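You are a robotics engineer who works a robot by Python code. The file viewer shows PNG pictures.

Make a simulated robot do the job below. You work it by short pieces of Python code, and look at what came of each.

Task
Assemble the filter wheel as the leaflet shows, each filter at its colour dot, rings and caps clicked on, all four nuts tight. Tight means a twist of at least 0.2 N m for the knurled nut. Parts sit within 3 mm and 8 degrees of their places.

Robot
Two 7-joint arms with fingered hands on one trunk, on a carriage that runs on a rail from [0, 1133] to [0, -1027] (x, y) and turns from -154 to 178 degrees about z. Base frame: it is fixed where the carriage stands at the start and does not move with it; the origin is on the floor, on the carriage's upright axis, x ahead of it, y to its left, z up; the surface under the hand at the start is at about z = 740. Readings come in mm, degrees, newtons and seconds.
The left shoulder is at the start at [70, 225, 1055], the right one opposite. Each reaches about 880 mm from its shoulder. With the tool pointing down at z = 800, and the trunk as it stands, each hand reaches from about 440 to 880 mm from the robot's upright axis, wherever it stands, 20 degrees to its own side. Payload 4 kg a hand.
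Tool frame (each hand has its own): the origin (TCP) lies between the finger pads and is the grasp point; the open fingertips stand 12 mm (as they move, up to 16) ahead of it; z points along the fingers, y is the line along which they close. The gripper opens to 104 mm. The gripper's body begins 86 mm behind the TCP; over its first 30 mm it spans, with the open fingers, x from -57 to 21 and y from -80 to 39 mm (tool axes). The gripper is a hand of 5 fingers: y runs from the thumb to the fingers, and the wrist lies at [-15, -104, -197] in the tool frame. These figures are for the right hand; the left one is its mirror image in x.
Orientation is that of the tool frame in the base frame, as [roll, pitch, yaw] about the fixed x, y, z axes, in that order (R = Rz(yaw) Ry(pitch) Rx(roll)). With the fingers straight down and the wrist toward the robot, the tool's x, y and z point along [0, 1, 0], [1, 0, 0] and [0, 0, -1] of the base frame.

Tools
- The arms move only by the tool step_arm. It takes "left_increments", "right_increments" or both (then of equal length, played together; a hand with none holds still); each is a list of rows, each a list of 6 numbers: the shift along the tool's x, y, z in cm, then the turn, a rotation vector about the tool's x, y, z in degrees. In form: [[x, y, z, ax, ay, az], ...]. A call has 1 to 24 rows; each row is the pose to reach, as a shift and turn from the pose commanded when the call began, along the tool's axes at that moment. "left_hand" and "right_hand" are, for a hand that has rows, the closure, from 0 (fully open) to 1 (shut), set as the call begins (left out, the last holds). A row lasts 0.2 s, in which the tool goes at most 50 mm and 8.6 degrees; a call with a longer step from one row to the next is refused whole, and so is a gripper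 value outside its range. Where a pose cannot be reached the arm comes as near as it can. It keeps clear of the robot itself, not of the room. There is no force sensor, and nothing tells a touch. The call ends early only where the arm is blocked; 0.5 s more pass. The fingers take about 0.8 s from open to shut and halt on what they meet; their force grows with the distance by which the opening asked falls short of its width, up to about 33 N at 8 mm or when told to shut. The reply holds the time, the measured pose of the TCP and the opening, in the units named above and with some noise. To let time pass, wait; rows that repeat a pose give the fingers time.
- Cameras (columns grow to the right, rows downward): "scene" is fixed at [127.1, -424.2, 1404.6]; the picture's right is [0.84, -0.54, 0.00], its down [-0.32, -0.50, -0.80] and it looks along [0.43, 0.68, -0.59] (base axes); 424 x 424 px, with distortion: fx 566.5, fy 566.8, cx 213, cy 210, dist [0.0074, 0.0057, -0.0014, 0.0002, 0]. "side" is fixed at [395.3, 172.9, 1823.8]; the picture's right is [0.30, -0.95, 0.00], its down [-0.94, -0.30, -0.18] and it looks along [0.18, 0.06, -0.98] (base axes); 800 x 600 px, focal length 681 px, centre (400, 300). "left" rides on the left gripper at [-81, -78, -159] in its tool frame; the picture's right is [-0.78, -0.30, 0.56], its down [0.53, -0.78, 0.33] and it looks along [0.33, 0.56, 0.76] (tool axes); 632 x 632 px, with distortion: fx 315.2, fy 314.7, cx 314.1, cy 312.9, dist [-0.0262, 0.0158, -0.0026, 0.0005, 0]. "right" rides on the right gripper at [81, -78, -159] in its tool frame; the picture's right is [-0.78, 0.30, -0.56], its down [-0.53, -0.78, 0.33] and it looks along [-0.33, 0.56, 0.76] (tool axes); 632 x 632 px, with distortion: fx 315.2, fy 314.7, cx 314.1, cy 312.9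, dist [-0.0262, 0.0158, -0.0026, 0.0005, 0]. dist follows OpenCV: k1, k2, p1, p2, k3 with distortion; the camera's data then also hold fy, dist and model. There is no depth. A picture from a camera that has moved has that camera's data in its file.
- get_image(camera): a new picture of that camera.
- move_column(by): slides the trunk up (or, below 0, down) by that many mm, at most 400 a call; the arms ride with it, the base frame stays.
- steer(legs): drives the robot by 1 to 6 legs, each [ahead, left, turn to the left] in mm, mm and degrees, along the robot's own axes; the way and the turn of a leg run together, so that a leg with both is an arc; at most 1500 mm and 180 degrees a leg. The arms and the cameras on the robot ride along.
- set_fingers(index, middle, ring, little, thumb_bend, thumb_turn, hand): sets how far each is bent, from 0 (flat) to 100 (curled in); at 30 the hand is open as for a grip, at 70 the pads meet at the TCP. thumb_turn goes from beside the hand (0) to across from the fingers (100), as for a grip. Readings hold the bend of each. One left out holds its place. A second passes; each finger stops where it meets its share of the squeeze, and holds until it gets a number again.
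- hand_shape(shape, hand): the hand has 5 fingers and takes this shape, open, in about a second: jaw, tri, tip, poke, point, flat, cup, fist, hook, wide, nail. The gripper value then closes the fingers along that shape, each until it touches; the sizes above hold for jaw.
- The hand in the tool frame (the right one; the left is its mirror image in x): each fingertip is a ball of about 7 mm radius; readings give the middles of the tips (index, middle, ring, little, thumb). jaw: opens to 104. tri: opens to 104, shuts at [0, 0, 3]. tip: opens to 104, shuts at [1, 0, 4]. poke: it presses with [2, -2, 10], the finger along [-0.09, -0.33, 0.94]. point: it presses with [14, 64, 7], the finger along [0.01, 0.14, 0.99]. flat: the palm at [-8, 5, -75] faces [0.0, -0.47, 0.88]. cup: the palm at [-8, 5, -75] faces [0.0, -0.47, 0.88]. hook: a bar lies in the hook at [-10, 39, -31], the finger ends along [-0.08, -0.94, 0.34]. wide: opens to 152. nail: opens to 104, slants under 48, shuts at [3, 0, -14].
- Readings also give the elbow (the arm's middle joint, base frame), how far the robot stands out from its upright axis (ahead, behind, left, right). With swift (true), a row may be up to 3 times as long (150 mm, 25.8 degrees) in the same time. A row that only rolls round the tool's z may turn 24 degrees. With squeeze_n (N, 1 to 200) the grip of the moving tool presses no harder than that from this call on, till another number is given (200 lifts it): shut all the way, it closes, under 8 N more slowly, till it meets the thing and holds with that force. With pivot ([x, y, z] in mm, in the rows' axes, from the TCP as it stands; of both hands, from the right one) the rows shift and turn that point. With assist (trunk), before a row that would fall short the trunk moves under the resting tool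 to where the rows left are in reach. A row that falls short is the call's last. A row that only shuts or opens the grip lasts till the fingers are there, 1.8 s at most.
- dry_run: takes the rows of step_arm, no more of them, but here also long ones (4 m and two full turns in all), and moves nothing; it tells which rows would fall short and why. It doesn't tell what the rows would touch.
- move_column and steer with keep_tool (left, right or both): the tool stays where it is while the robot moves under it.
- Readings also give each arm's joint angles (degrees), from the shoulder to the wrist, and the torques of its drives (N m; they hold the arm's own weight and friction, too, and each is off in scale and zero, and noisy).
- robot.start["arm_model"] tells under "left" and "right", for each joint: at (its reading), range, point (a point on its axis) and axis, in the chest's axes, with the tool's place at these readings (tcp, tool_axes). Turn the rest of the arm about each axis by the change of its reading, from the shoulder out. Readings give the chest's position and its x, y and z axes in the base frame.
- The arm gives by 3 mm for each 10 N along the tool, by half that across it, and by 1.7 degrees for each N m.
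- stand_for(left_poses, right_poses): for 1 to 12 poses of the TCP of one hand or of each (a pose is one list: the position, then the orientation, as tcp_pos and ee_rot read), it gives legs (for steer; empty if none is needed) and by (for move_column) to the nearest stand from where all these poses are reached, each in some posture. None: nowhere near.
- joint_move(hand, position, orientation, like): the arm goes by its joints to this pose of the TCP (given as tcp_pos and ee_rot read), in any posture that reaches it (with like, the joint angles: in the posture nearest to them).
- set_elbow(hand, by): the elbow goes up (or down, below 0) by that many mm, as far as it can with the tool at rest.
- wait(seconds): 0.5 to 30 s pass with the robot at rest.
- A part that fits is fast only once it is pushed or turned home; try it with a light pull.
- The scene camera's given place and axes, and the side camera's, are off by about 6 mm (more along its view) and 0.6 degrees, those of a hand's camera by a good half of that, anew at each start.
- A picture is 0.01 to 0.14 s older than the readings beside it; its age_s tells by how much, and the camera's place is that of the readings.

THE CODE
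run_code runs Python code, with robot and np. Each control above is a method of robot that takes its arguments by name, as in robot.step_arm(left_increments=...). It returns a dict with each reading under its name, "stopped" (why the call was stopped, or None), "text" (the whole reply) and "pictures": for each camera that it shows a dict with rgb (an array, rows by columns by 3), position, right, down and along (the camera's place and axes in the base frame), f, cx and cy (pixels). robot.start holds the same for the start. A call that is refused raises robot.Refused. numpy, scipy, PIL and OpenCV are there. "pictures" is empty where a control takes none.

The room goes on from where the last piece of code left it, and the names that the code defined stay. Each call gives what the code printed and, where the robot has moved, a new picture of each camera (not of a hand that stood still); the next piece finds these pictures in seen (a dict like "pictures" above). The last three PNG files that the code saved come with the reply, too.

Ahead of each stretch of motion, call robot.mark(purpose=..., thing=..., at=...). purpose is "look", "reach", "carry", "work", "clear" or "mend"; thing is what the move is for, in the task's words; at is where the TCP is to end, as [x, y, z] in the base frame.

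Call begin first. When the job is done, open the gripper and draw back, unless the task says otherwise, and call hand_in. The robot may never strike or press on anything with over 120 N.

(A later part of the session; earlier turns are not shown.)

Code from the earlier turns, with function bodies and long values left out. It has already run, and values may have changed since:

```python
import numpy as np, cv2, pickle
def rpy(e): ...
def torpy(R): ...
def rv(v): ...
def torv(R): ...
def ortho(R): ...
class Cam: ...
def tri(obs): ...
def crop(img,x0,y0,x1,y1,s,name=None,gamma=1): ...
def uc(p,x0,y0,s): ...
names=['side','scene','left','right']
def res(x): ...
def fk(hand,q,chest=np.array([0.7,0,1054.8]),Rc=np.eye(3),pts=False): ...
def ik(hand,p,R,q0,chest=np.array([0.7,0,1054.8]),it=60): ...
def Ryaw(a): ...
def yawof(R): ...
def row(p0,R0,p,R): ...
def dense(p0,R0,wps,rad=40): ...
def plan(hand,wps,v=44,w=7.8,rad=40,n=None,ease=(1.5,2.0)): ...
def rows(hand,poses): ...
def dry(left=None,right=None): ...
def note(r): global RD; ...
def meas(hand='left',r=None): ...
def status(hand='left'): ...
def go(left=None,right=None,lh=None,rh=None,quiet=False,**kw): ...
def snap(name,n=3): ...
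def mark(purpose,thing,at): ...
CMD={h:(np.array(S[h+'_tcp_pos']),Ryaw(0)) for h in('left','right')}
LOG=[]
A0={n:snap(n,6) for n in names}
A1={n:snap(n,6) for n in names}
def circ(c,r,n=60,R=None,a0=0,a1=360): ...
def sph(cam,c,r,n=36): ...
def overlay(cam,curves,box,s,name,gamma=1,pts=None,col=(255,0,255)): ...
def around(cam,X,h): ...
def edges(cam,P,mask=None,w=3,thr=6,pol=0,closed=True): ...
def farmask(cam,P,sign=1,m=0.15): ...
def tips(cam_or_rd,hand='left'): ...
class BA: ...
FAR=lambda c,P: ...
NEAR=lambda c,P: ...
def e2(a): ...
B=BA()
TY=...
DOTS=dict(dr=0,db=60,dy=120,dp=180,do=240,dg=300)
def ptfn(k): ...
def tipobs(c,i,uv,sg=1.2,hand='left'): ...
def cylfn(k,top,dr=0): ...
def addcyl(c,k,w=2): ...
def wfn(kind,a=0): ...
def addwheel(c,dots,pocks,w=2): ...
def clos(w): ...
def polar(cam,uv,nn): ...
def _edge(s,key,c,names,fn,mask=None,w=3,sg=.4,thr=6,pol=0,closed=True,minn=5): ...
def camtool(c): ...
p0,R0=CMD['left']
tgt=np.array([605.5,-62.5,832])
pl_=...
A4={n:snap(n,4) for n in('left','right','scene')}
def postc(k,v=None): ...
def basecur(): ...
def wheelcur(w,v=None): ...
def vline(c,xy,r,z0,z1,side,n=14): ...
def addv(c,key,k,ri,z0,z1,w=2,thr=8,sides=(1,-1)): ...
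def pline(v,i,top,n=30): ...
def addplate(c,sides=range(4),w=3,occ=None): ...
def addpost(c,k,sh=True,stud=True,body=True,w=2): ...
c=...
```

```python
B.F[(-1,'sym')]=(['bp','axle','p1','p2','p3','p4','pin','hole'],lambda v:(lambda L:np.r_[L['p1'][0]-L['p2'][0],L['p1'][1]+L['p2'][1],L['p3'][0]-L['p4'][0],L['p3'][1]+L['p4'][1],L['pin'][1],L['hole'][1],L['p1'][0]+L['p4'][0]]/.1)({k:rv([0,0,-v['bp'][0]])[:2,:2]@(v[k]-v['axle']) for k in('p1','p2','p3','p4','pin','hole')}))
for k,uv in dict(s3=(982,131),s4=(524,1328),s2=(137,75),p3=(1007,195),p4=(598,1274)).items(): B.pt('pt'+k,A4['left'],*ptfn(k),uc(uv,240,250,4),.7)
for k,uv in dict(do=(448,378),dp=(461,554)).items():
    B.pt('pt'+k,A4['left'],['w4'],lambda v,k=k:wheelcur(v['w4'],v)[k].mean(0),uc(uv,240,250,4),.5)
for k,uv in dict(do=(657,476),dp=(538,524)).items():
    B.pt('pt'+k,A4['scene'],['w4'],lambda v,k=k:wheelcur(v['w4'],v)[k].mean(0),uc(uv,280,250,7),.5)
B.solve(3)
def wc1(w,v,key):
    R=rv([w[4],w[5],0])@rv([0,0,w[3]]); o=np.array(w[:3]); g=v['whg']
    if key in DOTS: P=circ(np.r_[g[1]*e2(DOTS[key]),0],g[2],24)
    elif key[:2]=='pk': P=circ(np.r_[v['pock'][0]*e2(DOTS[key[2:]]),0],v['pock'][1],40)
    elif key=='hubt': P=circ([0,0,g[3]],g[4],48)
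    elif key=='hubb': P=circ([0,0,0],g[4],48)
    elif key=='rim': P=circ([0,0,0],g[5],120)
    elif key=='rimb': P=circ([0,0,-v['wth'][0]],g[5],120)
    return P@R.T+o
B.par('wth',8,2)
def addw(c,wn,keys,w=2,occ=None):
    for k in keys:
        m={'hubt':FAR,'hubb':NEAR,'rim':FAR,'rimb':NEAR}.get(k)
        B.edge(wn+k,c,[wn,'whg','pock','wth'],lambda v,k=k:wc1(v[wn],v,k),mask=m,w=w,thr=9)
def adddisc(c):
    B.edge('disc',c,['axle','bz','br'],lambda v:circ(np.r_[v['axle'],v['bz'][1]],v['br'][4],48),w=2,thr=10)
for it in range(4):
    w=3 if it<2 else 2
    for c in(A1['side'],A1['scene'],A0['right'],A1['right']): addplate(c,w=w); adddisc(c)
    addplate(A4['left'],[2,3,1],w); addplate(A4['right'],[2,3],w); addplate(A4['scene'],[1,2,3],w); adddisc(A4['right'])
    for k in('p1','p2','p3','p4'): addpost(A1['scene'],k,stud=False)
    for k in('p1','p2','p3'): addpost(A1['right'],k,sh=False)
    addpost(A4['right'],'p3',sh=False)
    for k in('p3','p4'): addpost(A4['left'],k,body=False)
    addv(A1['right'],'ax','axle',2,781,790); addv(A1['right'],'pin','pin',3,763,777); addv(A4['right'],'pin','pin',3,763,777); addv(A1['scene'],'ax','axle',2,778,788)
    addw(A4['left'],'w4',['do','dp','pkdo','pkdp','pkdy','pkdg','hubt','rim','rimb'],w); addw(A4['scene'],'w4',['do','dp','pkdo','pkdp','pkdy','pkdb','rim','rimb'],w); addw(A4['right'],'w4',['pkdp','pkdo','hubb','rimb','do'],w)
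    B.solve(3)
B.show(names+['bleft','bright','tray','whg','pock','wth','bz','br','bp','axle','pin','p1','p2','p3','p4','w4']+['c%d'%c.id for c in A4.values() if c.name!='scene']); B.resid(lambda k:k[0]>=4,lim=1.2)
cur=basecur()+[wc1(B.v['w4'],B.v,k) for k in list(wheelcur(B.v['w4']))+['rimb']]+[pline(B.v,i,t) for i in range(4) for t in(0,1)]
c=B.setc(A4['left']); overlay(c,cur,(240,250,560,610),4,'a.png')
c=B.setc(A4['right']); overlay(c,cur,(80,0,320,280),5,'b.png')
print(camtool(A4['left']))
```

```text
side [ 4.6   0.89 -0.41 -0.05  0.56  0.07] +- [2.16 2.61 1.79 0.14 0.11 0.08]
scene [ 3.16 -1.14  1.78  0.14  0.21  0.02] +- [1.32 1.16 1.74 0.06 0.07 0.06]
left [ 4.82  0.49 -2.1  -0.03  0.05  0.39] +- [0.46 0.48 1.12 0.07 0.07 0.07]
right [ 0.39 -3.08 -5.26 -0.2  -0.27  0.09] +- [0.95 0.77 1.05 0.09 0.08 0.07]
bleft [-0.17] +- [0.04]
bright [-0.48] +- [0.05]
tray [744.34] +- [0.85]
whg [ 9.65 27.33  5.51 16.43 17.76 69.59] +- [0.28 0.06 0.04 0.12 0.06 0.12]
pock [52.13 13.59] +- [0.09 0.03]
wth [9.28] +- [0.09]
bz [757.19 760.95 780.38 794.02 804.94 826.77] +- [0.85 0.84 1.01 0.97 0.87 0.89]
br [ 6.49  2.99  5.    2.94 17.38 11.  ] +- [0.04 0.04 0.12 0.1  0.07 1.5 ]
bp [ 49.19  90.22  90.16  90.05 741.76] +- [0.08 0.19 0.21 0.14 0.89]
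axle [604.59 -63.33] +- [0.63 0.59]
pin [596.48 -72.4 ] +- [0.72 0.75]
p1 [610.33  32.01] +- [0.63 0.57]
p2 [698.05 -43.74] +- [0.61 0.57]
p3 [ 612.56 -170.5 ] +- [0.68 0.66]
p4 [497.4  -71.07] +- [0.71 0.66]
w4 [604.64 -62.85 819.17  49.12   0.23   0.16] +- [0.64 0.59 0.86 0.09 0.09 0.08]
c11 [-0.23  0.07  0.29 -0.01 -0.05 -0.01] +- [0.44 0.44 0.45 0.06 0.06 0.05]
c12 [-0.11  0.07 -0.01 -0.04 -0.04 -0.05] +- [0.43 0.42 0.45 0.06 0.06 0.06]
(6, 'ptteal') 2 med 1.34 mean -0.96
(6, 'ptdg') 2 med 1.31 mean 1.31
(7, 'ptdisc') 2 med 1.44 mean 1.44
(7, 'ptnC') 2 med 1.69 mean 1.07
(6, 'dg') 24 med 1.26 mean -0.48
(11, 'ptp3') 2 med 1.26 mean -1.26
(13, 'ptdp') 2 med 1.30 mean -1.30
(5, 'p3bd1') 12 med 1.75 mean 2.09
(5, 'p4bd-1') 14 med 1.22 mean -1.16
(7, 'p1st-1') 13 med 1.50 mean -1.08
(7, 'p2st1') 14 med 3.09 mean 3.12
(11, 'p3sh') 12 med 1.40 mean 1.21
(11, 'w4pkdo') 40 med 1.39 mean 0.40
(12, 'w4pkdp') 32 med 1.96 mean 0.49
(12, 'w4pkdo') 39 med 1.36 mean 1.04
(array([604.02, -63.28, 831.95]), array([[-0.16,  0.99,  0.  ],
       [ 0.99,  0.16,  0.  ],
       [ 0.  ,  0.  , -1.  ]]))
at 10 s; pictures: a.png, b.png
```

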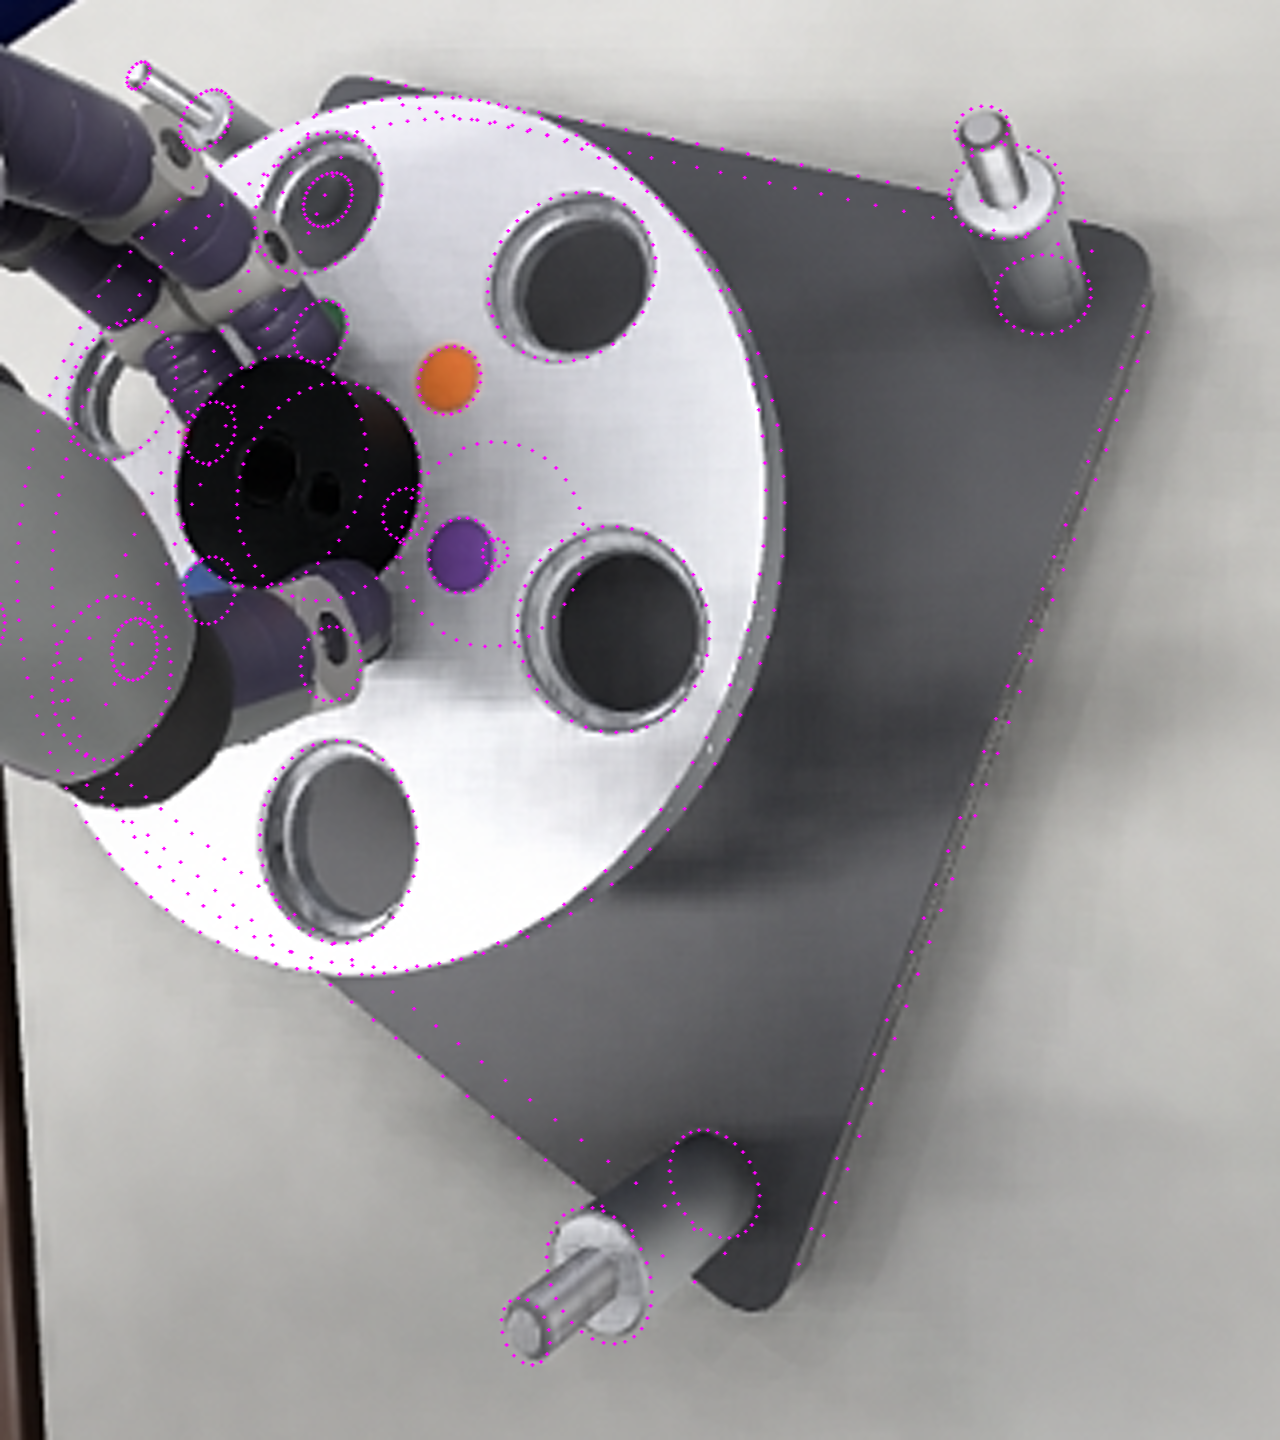

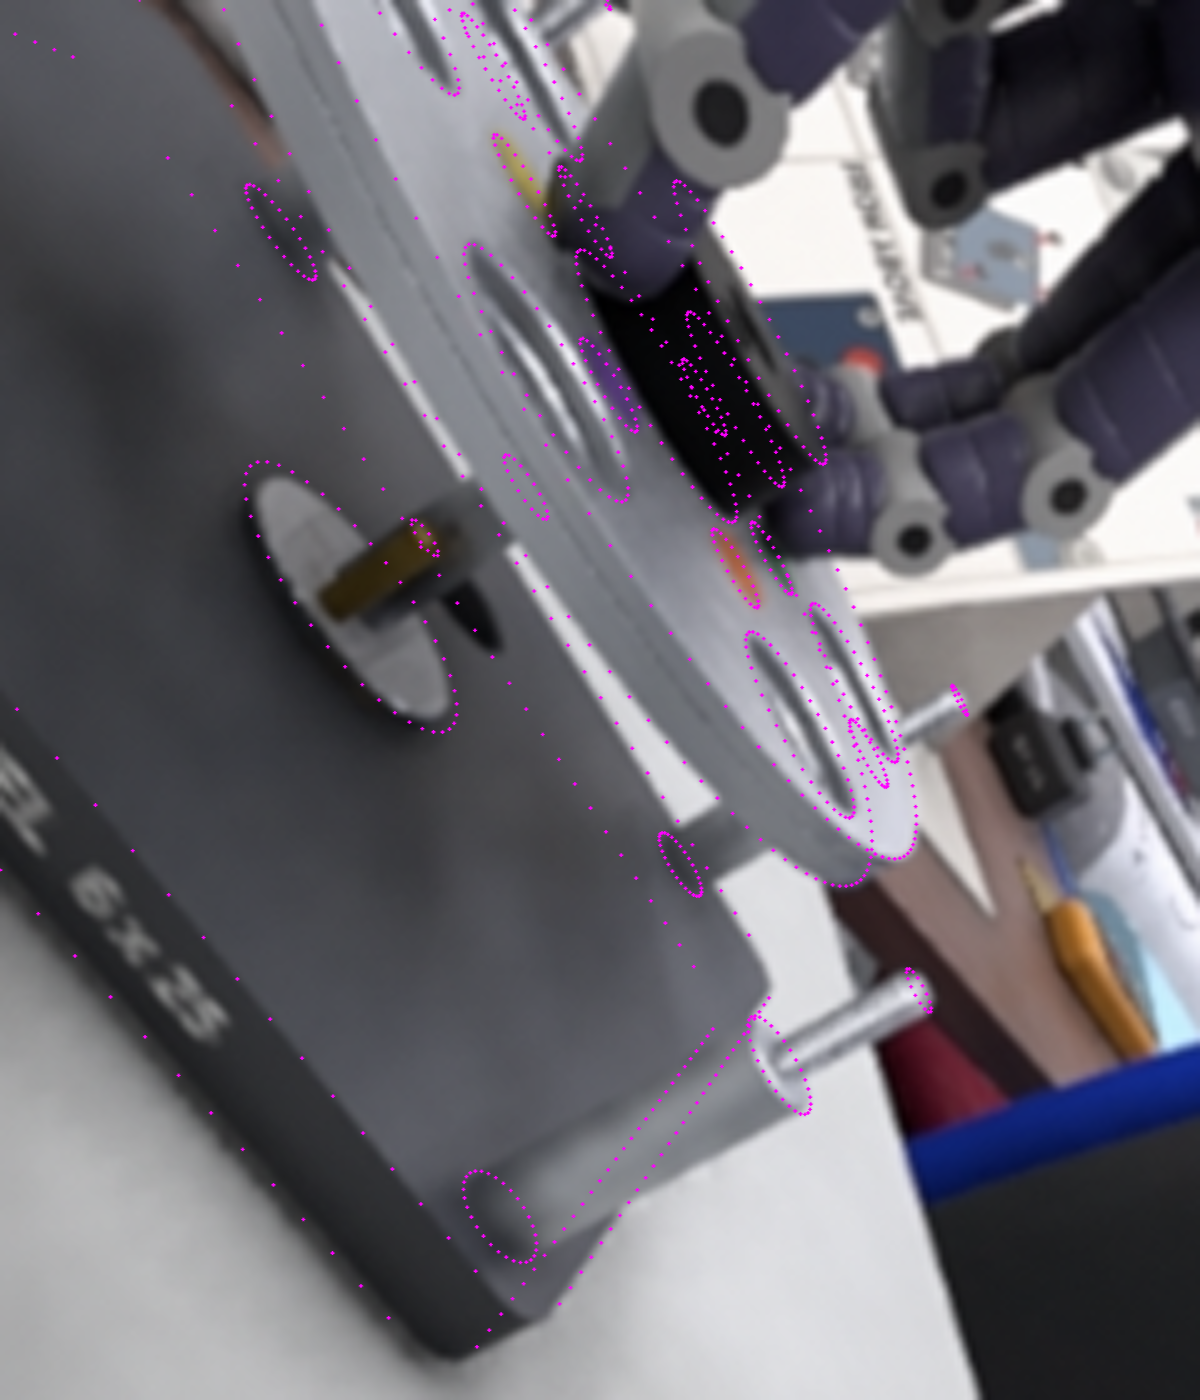

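```python
p0,R0=CMD['left']; p=p0+[-.05,-.45,-23]
mark('carry','wheel',p0+[0,-.45,-49])
r=go(plan('left',[(p0+[-.05,-.45,-10],R0),(p,R0)],v=8,rad=5))
A5={n:snap(n,3) for n in('left','right','scene')}
def regbase(A,w=2):
    for it in range(2):
        if 'right' in A: addplate(A['right'],[2,3,0],w); addpost(A['right'],'p3',sh=False); 
        if 'left' in A:
            addplate(A['left'],[1,2,3],w+1-it)
            for k in('p3','p4'): addpost(A['left'],k,body=False,w=w+1-it)
        ids=[c.id for c in A.values()]
        B.solve(3,free=['c%d'%i for i in ids],keys=lambda k:k[0] in ids)
regbase(A5)
B.par('w5',B.v['w4']+[0,-.45,-23,0,0,0],[5,5,5,5,3,3])
def fitw(A,wn):
    ids=[c.id for c in A.values()]
    for it in range(3):
        w=3 if it<2 else 2
        addw(A['left'],wn,['do','dp','pkdo','pkdp','pkdy','pkdg','hubt','rim','rimb'],w); addw(A['scene'],wn,['do','dp','pkdo','pkdp','pkdy','pkdb','rim','rimb'],w); addw(A['right'],wn,['pkdp','pkdo','hubb','rimb','do'],w)
        B.solve(3,free=[wn]+['c%d'%i for i in ids],keys=lambda k:k[0] in ids)
    B.show([wn,'axle'])
fitw(A5,'w5'); print(camtool(A5['left'])[0])
```

```text
left t 11.4 cmd [605.45 -62.95 809.  ] yaw 9.2 meas-cmd [-2.75 -0.65  0.1 ] rot [ 0.2   0.03 -0.2 ] w 28.4 stopped None
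w5 [604.5  -63.02 796.3   49.    -0.52   0.06] +- [0.05 0.06 0.09 0.05 0.09 0.07]
axle [604.59 -63.33] +- [0.63 0.59]
[603.73 -63.3  809.25]
at 11 s; pictures: scene, left, side
```

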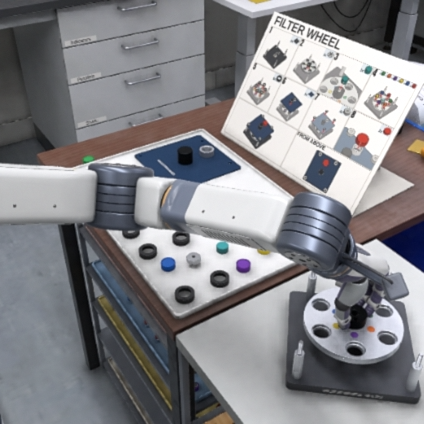

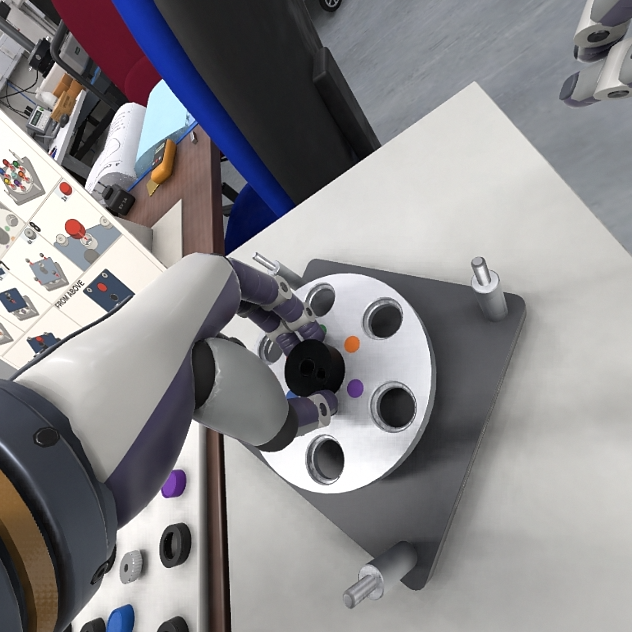

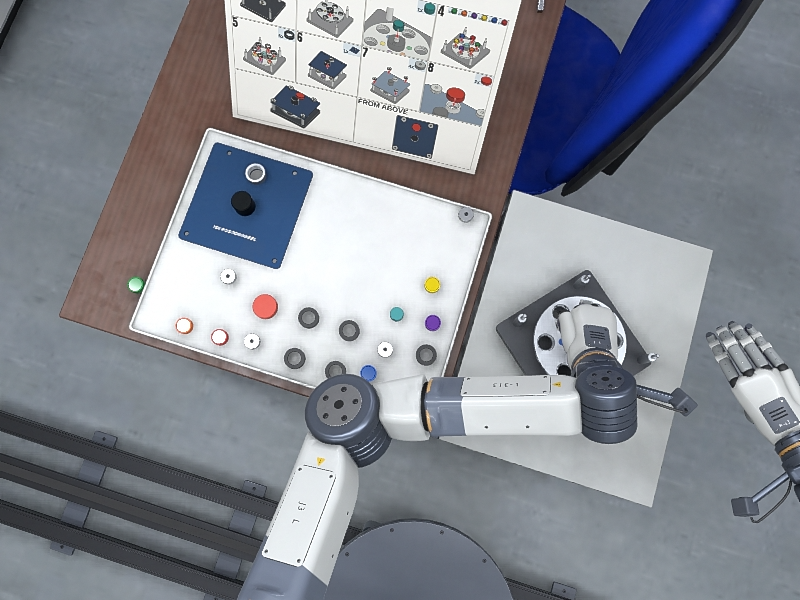

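```python
p0,R0=CMD['left']; p=p0+[0,-.15,-27.5]
r=go(plan('left',[(p,R0)],v=6))
A6={n:snap(n,3) for n in('left','right','scene')}
regbase(A6)
B.par('w6',B.v['w5']+[0,0,-26,0,0,0],[5,5,5,5,3,3]); fitw(A6,'w6'); print(camtool(A6['left'])[0])
cur=basecur()+[wc1(B.v['w6'],B.v,k) for k in list(wheelcur(B.v['w6']))+['rimb']]
c=B.setc(A6['right']); overlay(c,cur,(60,0,320,280),4,'b.png');
```

```text
left t 13.3 cmd [605.45 -63.1  781.5 ] yaw 9.2 meas-cmd [-0.65 -1.2   3.6 ] rot [ 0.21 -0.07  0.1 ] w 28.4 stopped None
w6 [604.85 -63.4  771.56  48.75   0.03   0.01] +- [0.05 0.05 0.08 0.05 0.07 0.06]
axle [604.59 -63.33] +- [0.63 0.59]
[604.94 -63.8  783.98]
at 13 s; pictures: scene, left, side, b.png
```

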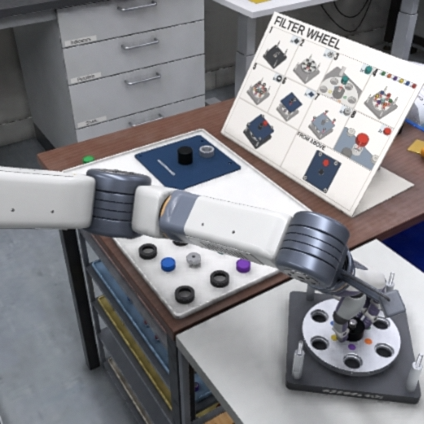

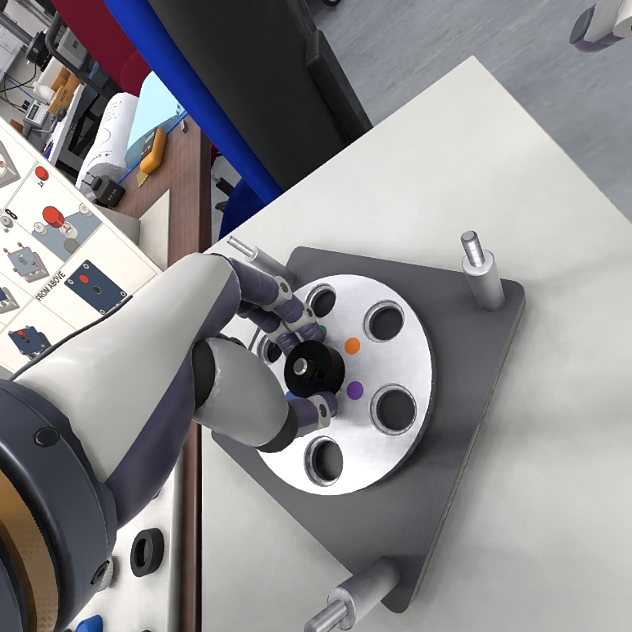

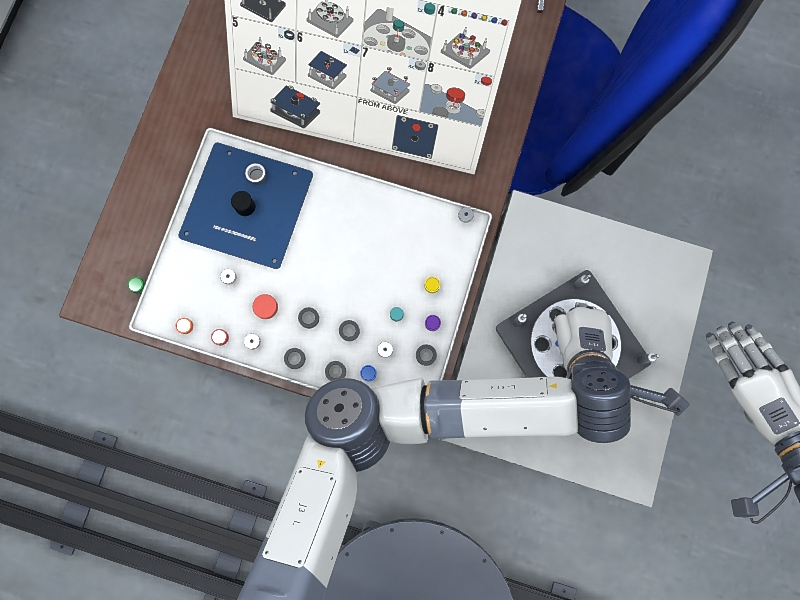

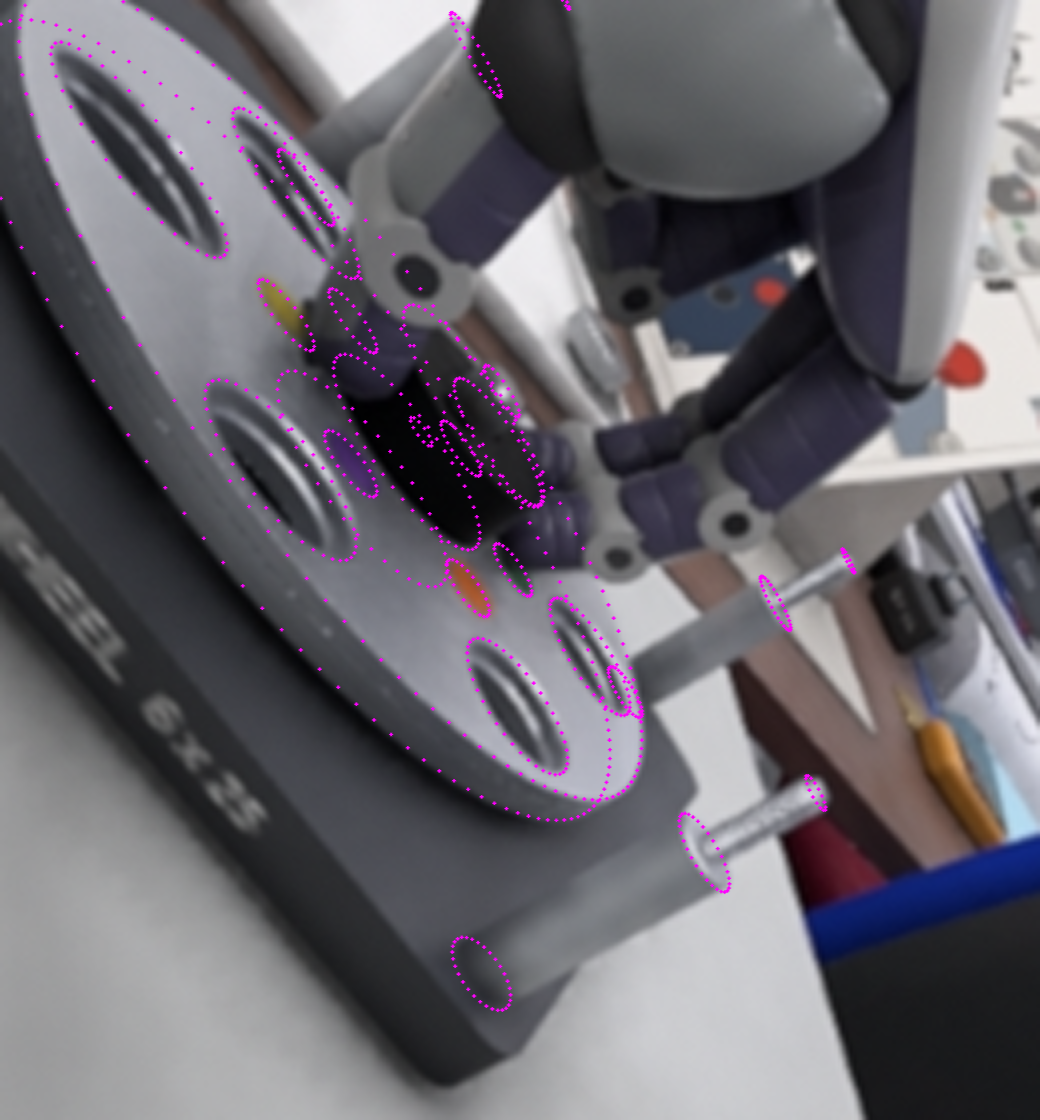

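```python
lib6=r'''
from matplotlib.path import Path as MP
'''
HP=np.array([(0,372),(185,248),(240,250),(292,272),(335,322),(322,345),(290,352),(280,392),(300,392),(335,385),(350,410),(345,440),(295,460),(255,468),(195,442),(155,505),(120,540),(85,632),(0,632)],np.float32)
HM=cv2.fillPoly(np.zeros((632,632),np.uint8),[HP.astype(np.int32)],1)
def free(c,P):
    if c.name!='left': return np.ones(len(P),bool)
    uv=np.clip(np.nan_to_num(c.proj(P)),0,631).astype(int); return HM[uv[:,1],uv[:,0]]==0
INTRAY=list(TY)
def regtray(c,tgt=None,n=3):
    B.setc(c); ks=[]
    for k in INTRAY:
        X=np.r_[B.v[k],750.]; Y=(X-c.p)@c.R; u=c.proj(X)
        if Y[2]>50 and abs(Y[0]/Y[2])<1.1 and abs(Y[1]/Y[2])<1.1: ks.append(k)
    for it in range(n):
        w=4 if it==0 else 2
        for k in ks:
            B.edge(k+'top',c,*cylfn(k,1),mask=lambda c,P:FAR(c,P)&free(c,P),w=w,thr=10)
            if TY[k]!='nut': B.edge(k+'bot',c,*cylfn(k,0),mask=lambda c,P:NEAR(c,P)&free(c,P),w=w,thr=10)
        B.solve(3,free=['c%d'%c.id],keys=lambda k:k[0]==c.id)
    B.solve(2,free=['c%d'%c.id]+ks)
    return ks
def hold(n=1,hand='left'): return [CMD[hand]]*n
ZT=float(B.v['tray'][0])
COFF=np.array([-.7,-.5,.2])   # true tool place minus commanded
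yaw=-20; tgt=np.r_[B.v['teal'],ZT+12.6]-Ryaw(yaw)@[.2,0,0]-COFF
p0,R0=CMD['left']
pl_=hold(2)+plan('left',[(np.r_[p0[:2],855],Ryaw(5)),([590,60,860],Ryaw(-8)),(np.r_[tgt[:2],810],Ryaw(yaw)),(tgt,Ryaw(yaw))],v=40,rad=[25,50,35],ease=(1.5,3))
print(len(pl_)); assert 'short' not in dry(pl_)
mark('reach','teal cap',tgt)
r=go(pl_,lh=clos(45))
c=T1=snap('left'); ks=regtray(c); p,R=camtool(c); print(ks,p-CMD['left'][0],'part in tool',R.T@(np.r_[B.v['teal'],ZT]-p),RD['left_fingertips'])
B.setc(c); overlay(c,[cylfn(k,t)[1](B.v) for k in ks for t in(0,1)]+[sph(c,t,6.3) for t in tips(c)[[0,1,4]]],(230,270,430,470),5,'a.png');
```

```text
15
left t 17.3 cmd [567.74 218.19 756.74] yaw -20.0 meas-cmd [-5.34 -1.59  1.16] rot [0.16 0.15 0.  ] w 44.8 stopped None
['yellow', 'purple', 'blue', 'teal', 'R1', 'R2', 'R4', 'R5', 'R6', 'nA', 'nC'] [-4.91 -1.28  0.3 ] part in tool [ 2.4   3.73 12.69] [[-9.0, 29.6, 4.0], [8.6, 29.5, 3.0], [24.6, -7.2, -55.2], [35.5, -8.1, -62.3], [0.0, -31.2, 3.1]]
at 17 s; pictures: scene, left, side, a.png
```

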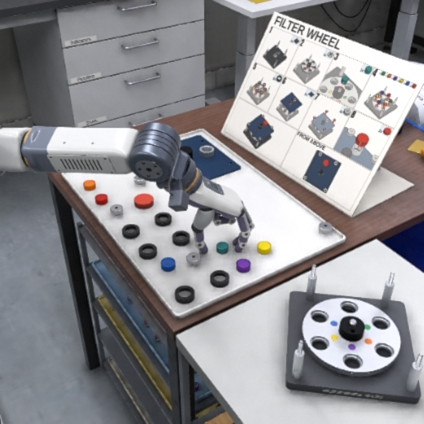

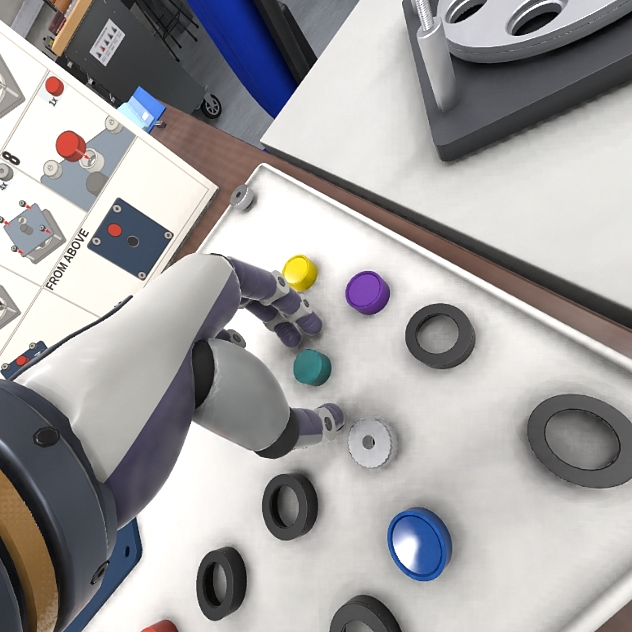

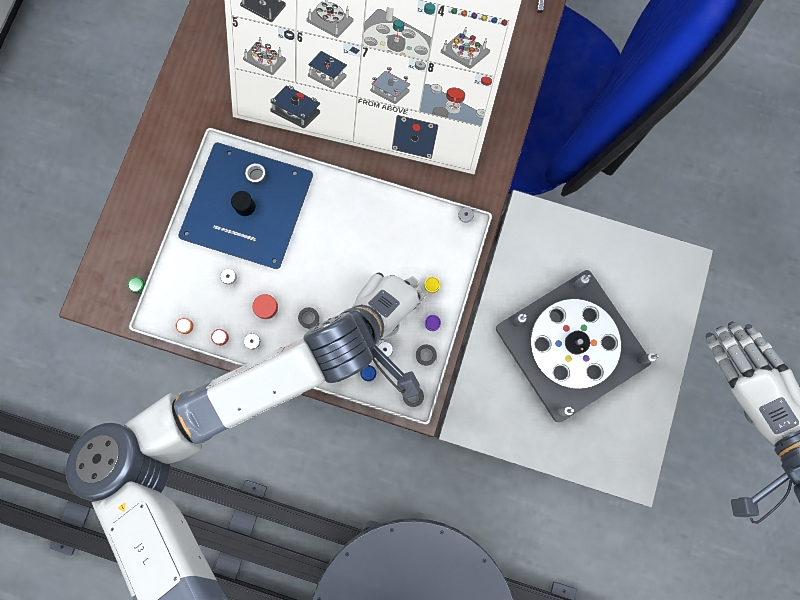

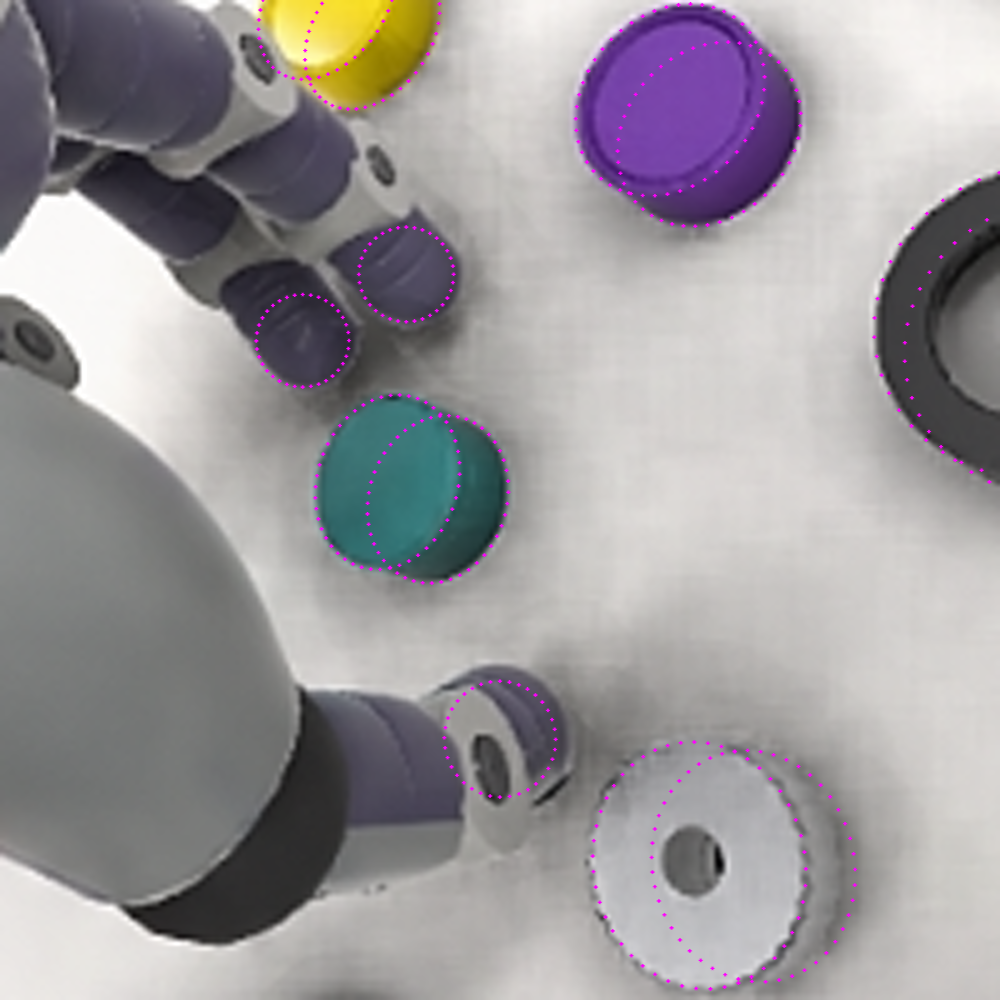

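```python
print(RD['text'])
for L in LOG:
    ch=np.array(L['chest position']); Rc=np.array(L['chest axes']).T
    p,R=fk('left',L['left_joint angles'],ch,Rc)
    print(L['time_s'],L['robot x, y, heading'],ch,'fk-cmd',p-L['cmd']['left'][0],'meas-cmd',np.array(L['left_tcp_pos'])-L['cmd']['left'][0], 'right',np.array(L['right_tcp_pos'])-L['cmd']['right'][0])
```

```text
time_s: 17.3
left_tcp_pos: [562.4, 216.6, 757.9]
left_ee_rot: [-179.8, -0.1, 70.0]
left_gripper_width: 44.8
left_shape: tri
left_bend: [52.0, 52.0, 95.0, 96.0, 52.0, 100.0]
left_fingertips: [[-9.0, 29.6, 4.0], [8.6, 29.5, 3.0], [24.6, -7.2, -55.2], [35.5, -8.1, -62.3], [0.0, -31.2, 3.1]]
left_joint angles: [49.5, 53.4, -55.9, 109.2, 50.5, -64.5, 30.4]
left_joint torques: [12.58, 5.28, 6.56, 1.79, -0.44, 0.67, 0.01]
left_elbow: [242.7, 488.4, 925.6]
right_tcp_pos: [634.9, -286.0, 815.2]
right_ee_rot: [152.6, 24.7, 136.2]
right_gripper_width: 103.8
right_shape: jaw
right_bend: [30.0, 30.0, 30.0, 30.0, 30.0, 97.0]
right_fingertips: [[5.6, 57.4, 3.2], [-10.9, 58.8, 4.0], [-28.2, 59.0, -0.4], [-42.3, 57.2, -19.4], [0.4, -58.5, 1.6]]
right_joint angles: [103.5, 65.1, -128.3, 99.7, -123.4, -4.1, -173.2]
right_joint torques: [13.01, -2.65, 8.01, -0.31, 0.18, -0.83, 0.1]
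right_elbow: [228.8, -528.7, 1082.4]
left joints allow a turn about the tool's z of: [190.0, -140.0]
trunk travel left (down, up): [-550.0, 390.0]
robot x, y, heading: [-0.1, 3.0, -0.1]
stands out: [693.0, 228.0, 1353.0, 1247.0]
chest position: [0.2, 0.1, 1054.9]
chest axes: [[1.0, 0.0, 0.0], [0.0, 1.0, 0.0], [0.0, 0.0, 1.0]]
0.0 [-0.1, 3.0, -0.1] [   0.7    0.  1054.8] fk-cmd [-0.11 -0.86 -0.27] meas-cmd [0. 0. 0.] right [0. 0. 0.]
0.9 [-0.1, 3.0, -0.1] [   0.7    0.  1054.8] fk-cmd [-0.11 -0.86 -0.27] meas-cmd [-0.1  0.   0. ] right [0. 0. 0.]
3.9 [-0.1, 3.0, -0.1] [   0.7   -0.4 1056.8] fk-cmd [-0.04 -0.73  0.57] meas-cmd [ 0.  -1.7 -0.2] right [-0.9 -0.4  0.5]
5.2 [-0.1, 3.0, -0.1] [   0.9   -0.4 1056.8] fk-cmd [ 0.61 -1.35  0.75] meas-cmd [-0.29 -0.33  0.1 ] right [-0.7 -0.1  0.5]
6.5 [-0.1, 3.0, -0.1] [   1.1   -0.5 1056.7] fk-cmd [ 0.09 -0.82 -0.49] meas-cmd [-0.79  0.07  0.2 ] right [-0.6 -0.2  0.2]
10.0 [-0.1, 3.0, -0.1] [   0.3    1.2 1054.3] fk-cmd [-1.39 -0.07  0.67] meas-cmd [-1.7 -1.7  0.6] right [-0.6 -0.3  0.2]
11.4 [-0.1, 3.0, -0.1] [   0.5    1.3 1054.3] fk-cmd [-1.42  0.4   1.55] meas-cmd [-2.75 -0.65  0.1 ] right [-0.4 -0.3  0.1]
13.3 [-0.1, 3.0, -0.1] [  -0.3   -0.7 1054.5] fk-cmd [-0.86 -2.2   1.16] meas-cmd [-0.65 -1.2   3.6 ] right [-1.3 -0.5  0. ]
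17.3 [-0.1, 3.0, -0.1] [   0.2    0.1 1054.9] fk-cmd [-4.18 -1.47  0.57] meas-cmd [-5.34 -1.59  1.16] right [-0.1 -1.   0.2]
at 17 s; pictures: none, as the robot has not moved
```

```python
p,R=camtool(T1); p0,R0=CMD['left']
d=np.r_[B.v['teal'],ZT+12.0]-R@[0,.3,0]-p; print(d)
mark('reach','teal cap',p+d)
r=go([(p0+d*.6,R0),(p0+d,R0)],lh=clos(32))
c=T2=snap('left'); ks=regtray(c); p,R=camtool(c); print(p-CMD['left'][0],'part in tool',R.T@(np.r_[B.v['teal'],ZT]-p),RD['left_fingertips'],RD['left_elbow'])
```

```text
[ 4.01  1.07 -0.7 ]
left t 18.2 cmd [571.75 219.25 756.04] yaw -20.0 meas-cmd [-3.25  0.45 -0.94] rot [0.2  0.25 0.  ] w 29.5 stopped None
[-2.64 -0.44 -0.18] part in tool [-1.55 -1.52 11.52] [[-8.7, 17.8, 1.8], [8.8, 17.4, 1.4], [24.6, -7.0, -57.9], [35.9, -8.0, -64.2], [-1.3, -12.5, -0.2]] [244.4, 485.9, 921.2]
at 18 s; pictures: scene, left, side
```

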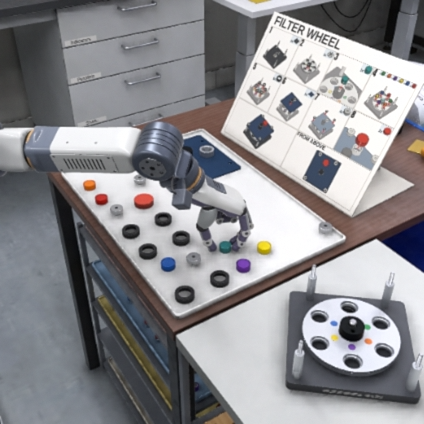

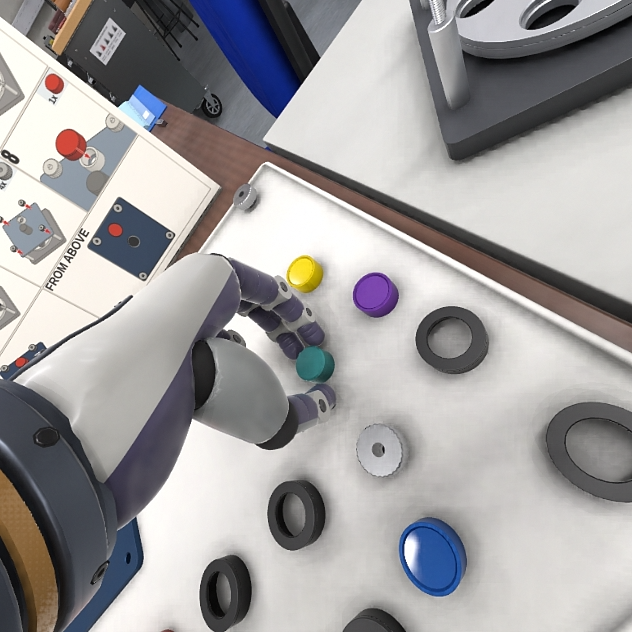

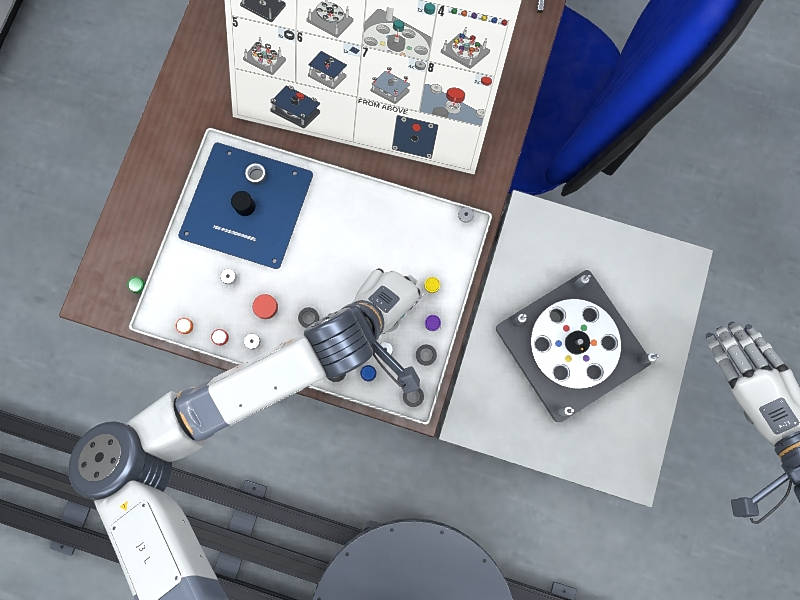

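```python
print(RD['text'][:700])
c=snap('left'); ks=regtray(c); B.setc(c); print(camtool(c)[0]-CMD['left'][0])
overlay(c,[cylfn(k,t)[1](B.v) for k in ks for t in(0,1)]+[sph(c,t,6.3) for t in tips(c)[[0,1,4]]],(250,290,390,450),7,'a.png');
s=B.setc(snap('scene')); overlay(s,[sph(s,t,6.3) for t in tips(s)[[0,1,4]]],around(s,np.r_[B.v['teal'],760],40),10,'b.png');
```

```text
time_s: 18.2
left_tcp_pos: [568.5, 219.7, 755.1]
left_ee_rot: [-179.7, -0.1, 70.0]
left_gripper_width: 29.5
left_shape: tri
left_bend: [62.0, 65.0, 97.0, 98.0, 61.0, 100.0]
left_fingertips: [[-8.7, 17.8, 1.8], [8.8, 17.4, 1.4], [24.6, -7.0, -57.9], [35.9, -8.0, -64.2], [-1.3, -12.5, -0.2]]
left_joint angles: [49.8, 52.8, -55.9, 107.7, 50.8, -64.3, 29.4]
left_joint torques: [13.83, 4.28, 6.93, 2.24, -0.32, 0.78, -0.04]
left_elbow: [244.4, 485.9, 921.2]
right_tcp_pos: [635.0, -286.0, 814.9]
right_ee_rot: [152.6, 24.6, 136.3]
right_gripper_width: 103.8
right_shape: jaw
right_bend: [30.0, 30.0, 30.0, 30.0, 30.0, 97.0]
right_fingertips: [[5.6, 57.4, 3.2], [-10.9, 58.8, 4.0], [-28.2, 59.0, -0.4], 
[-2.64 -0.44 -0.18]
at 18 s; pictures: a.png, b.png
```

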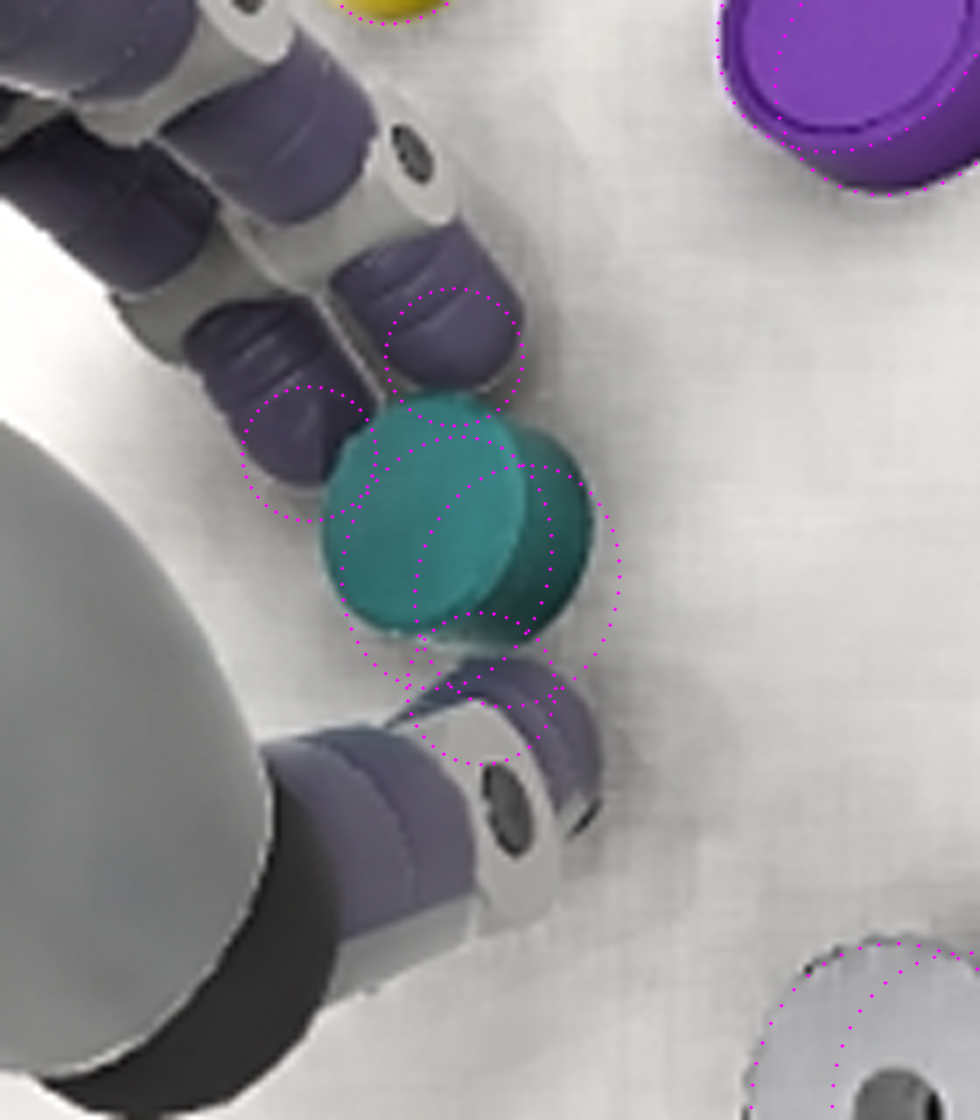

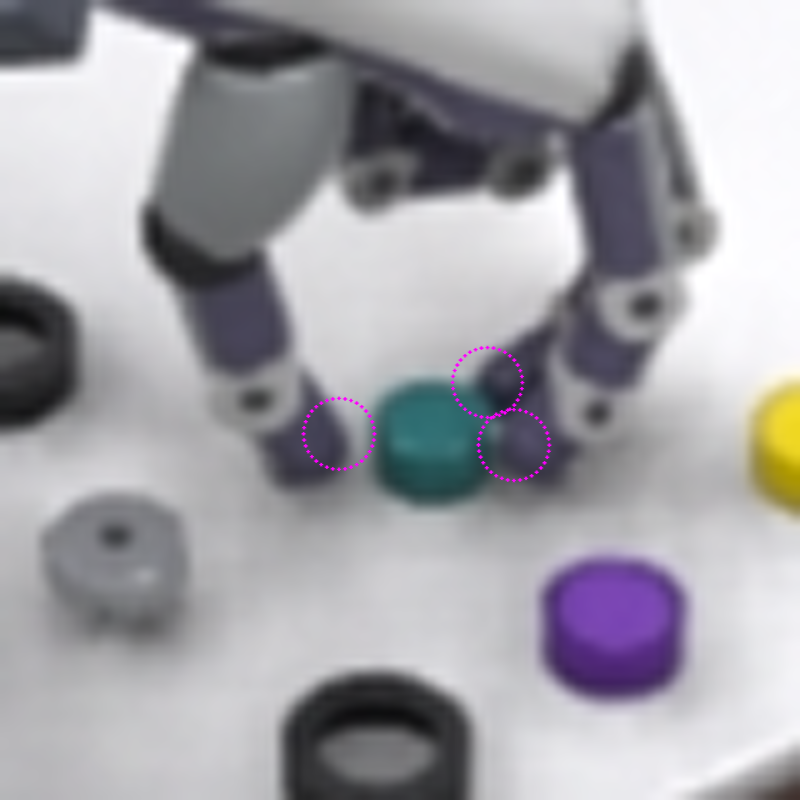

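```python
r=note(robot.wait(seconds=0.5)); status(); print(RD['left_fingertips'],RD['left_bend'],RD['left_joint torques'])
c=snap('left'); INTRAY.remove('teal'); ks=regtray(c); B.setc(c); print(camtool(c)[0]-CMD['left'][0])
overlay(c,[cylfn(k,t)[1](B.v) for k in ks for t in(0,1)]+[sph(c,t,6.3) for t in tips(c)[[0,1,4]]],(250,290,390,450),7,'a.png');
```

```text
left t 18.9 cmd [571.75 219.25 756.04] yaw -20.0 meas-cmd [-3.25 -2.45  1.66] rot [ 0.03  0.09 -0.1 ] w 32.2 stopped None
[[-8.2, 24.6, 3.6], [8.7, 24.0, 4.2], [24.7, -6.3, -56.1], [35.6, -7.4, -61.4], [0.7, -27.2, 2.3]] [57.0, 57.0, 95.0, 96.0, 57.0, 100.0] [12.28, 4.94, 6.56, 2.21, -0.4, 0.75, 0.04]
[-2.64 -0.68  0.91]
at 19 s; pictures: scene, side, a.png
```

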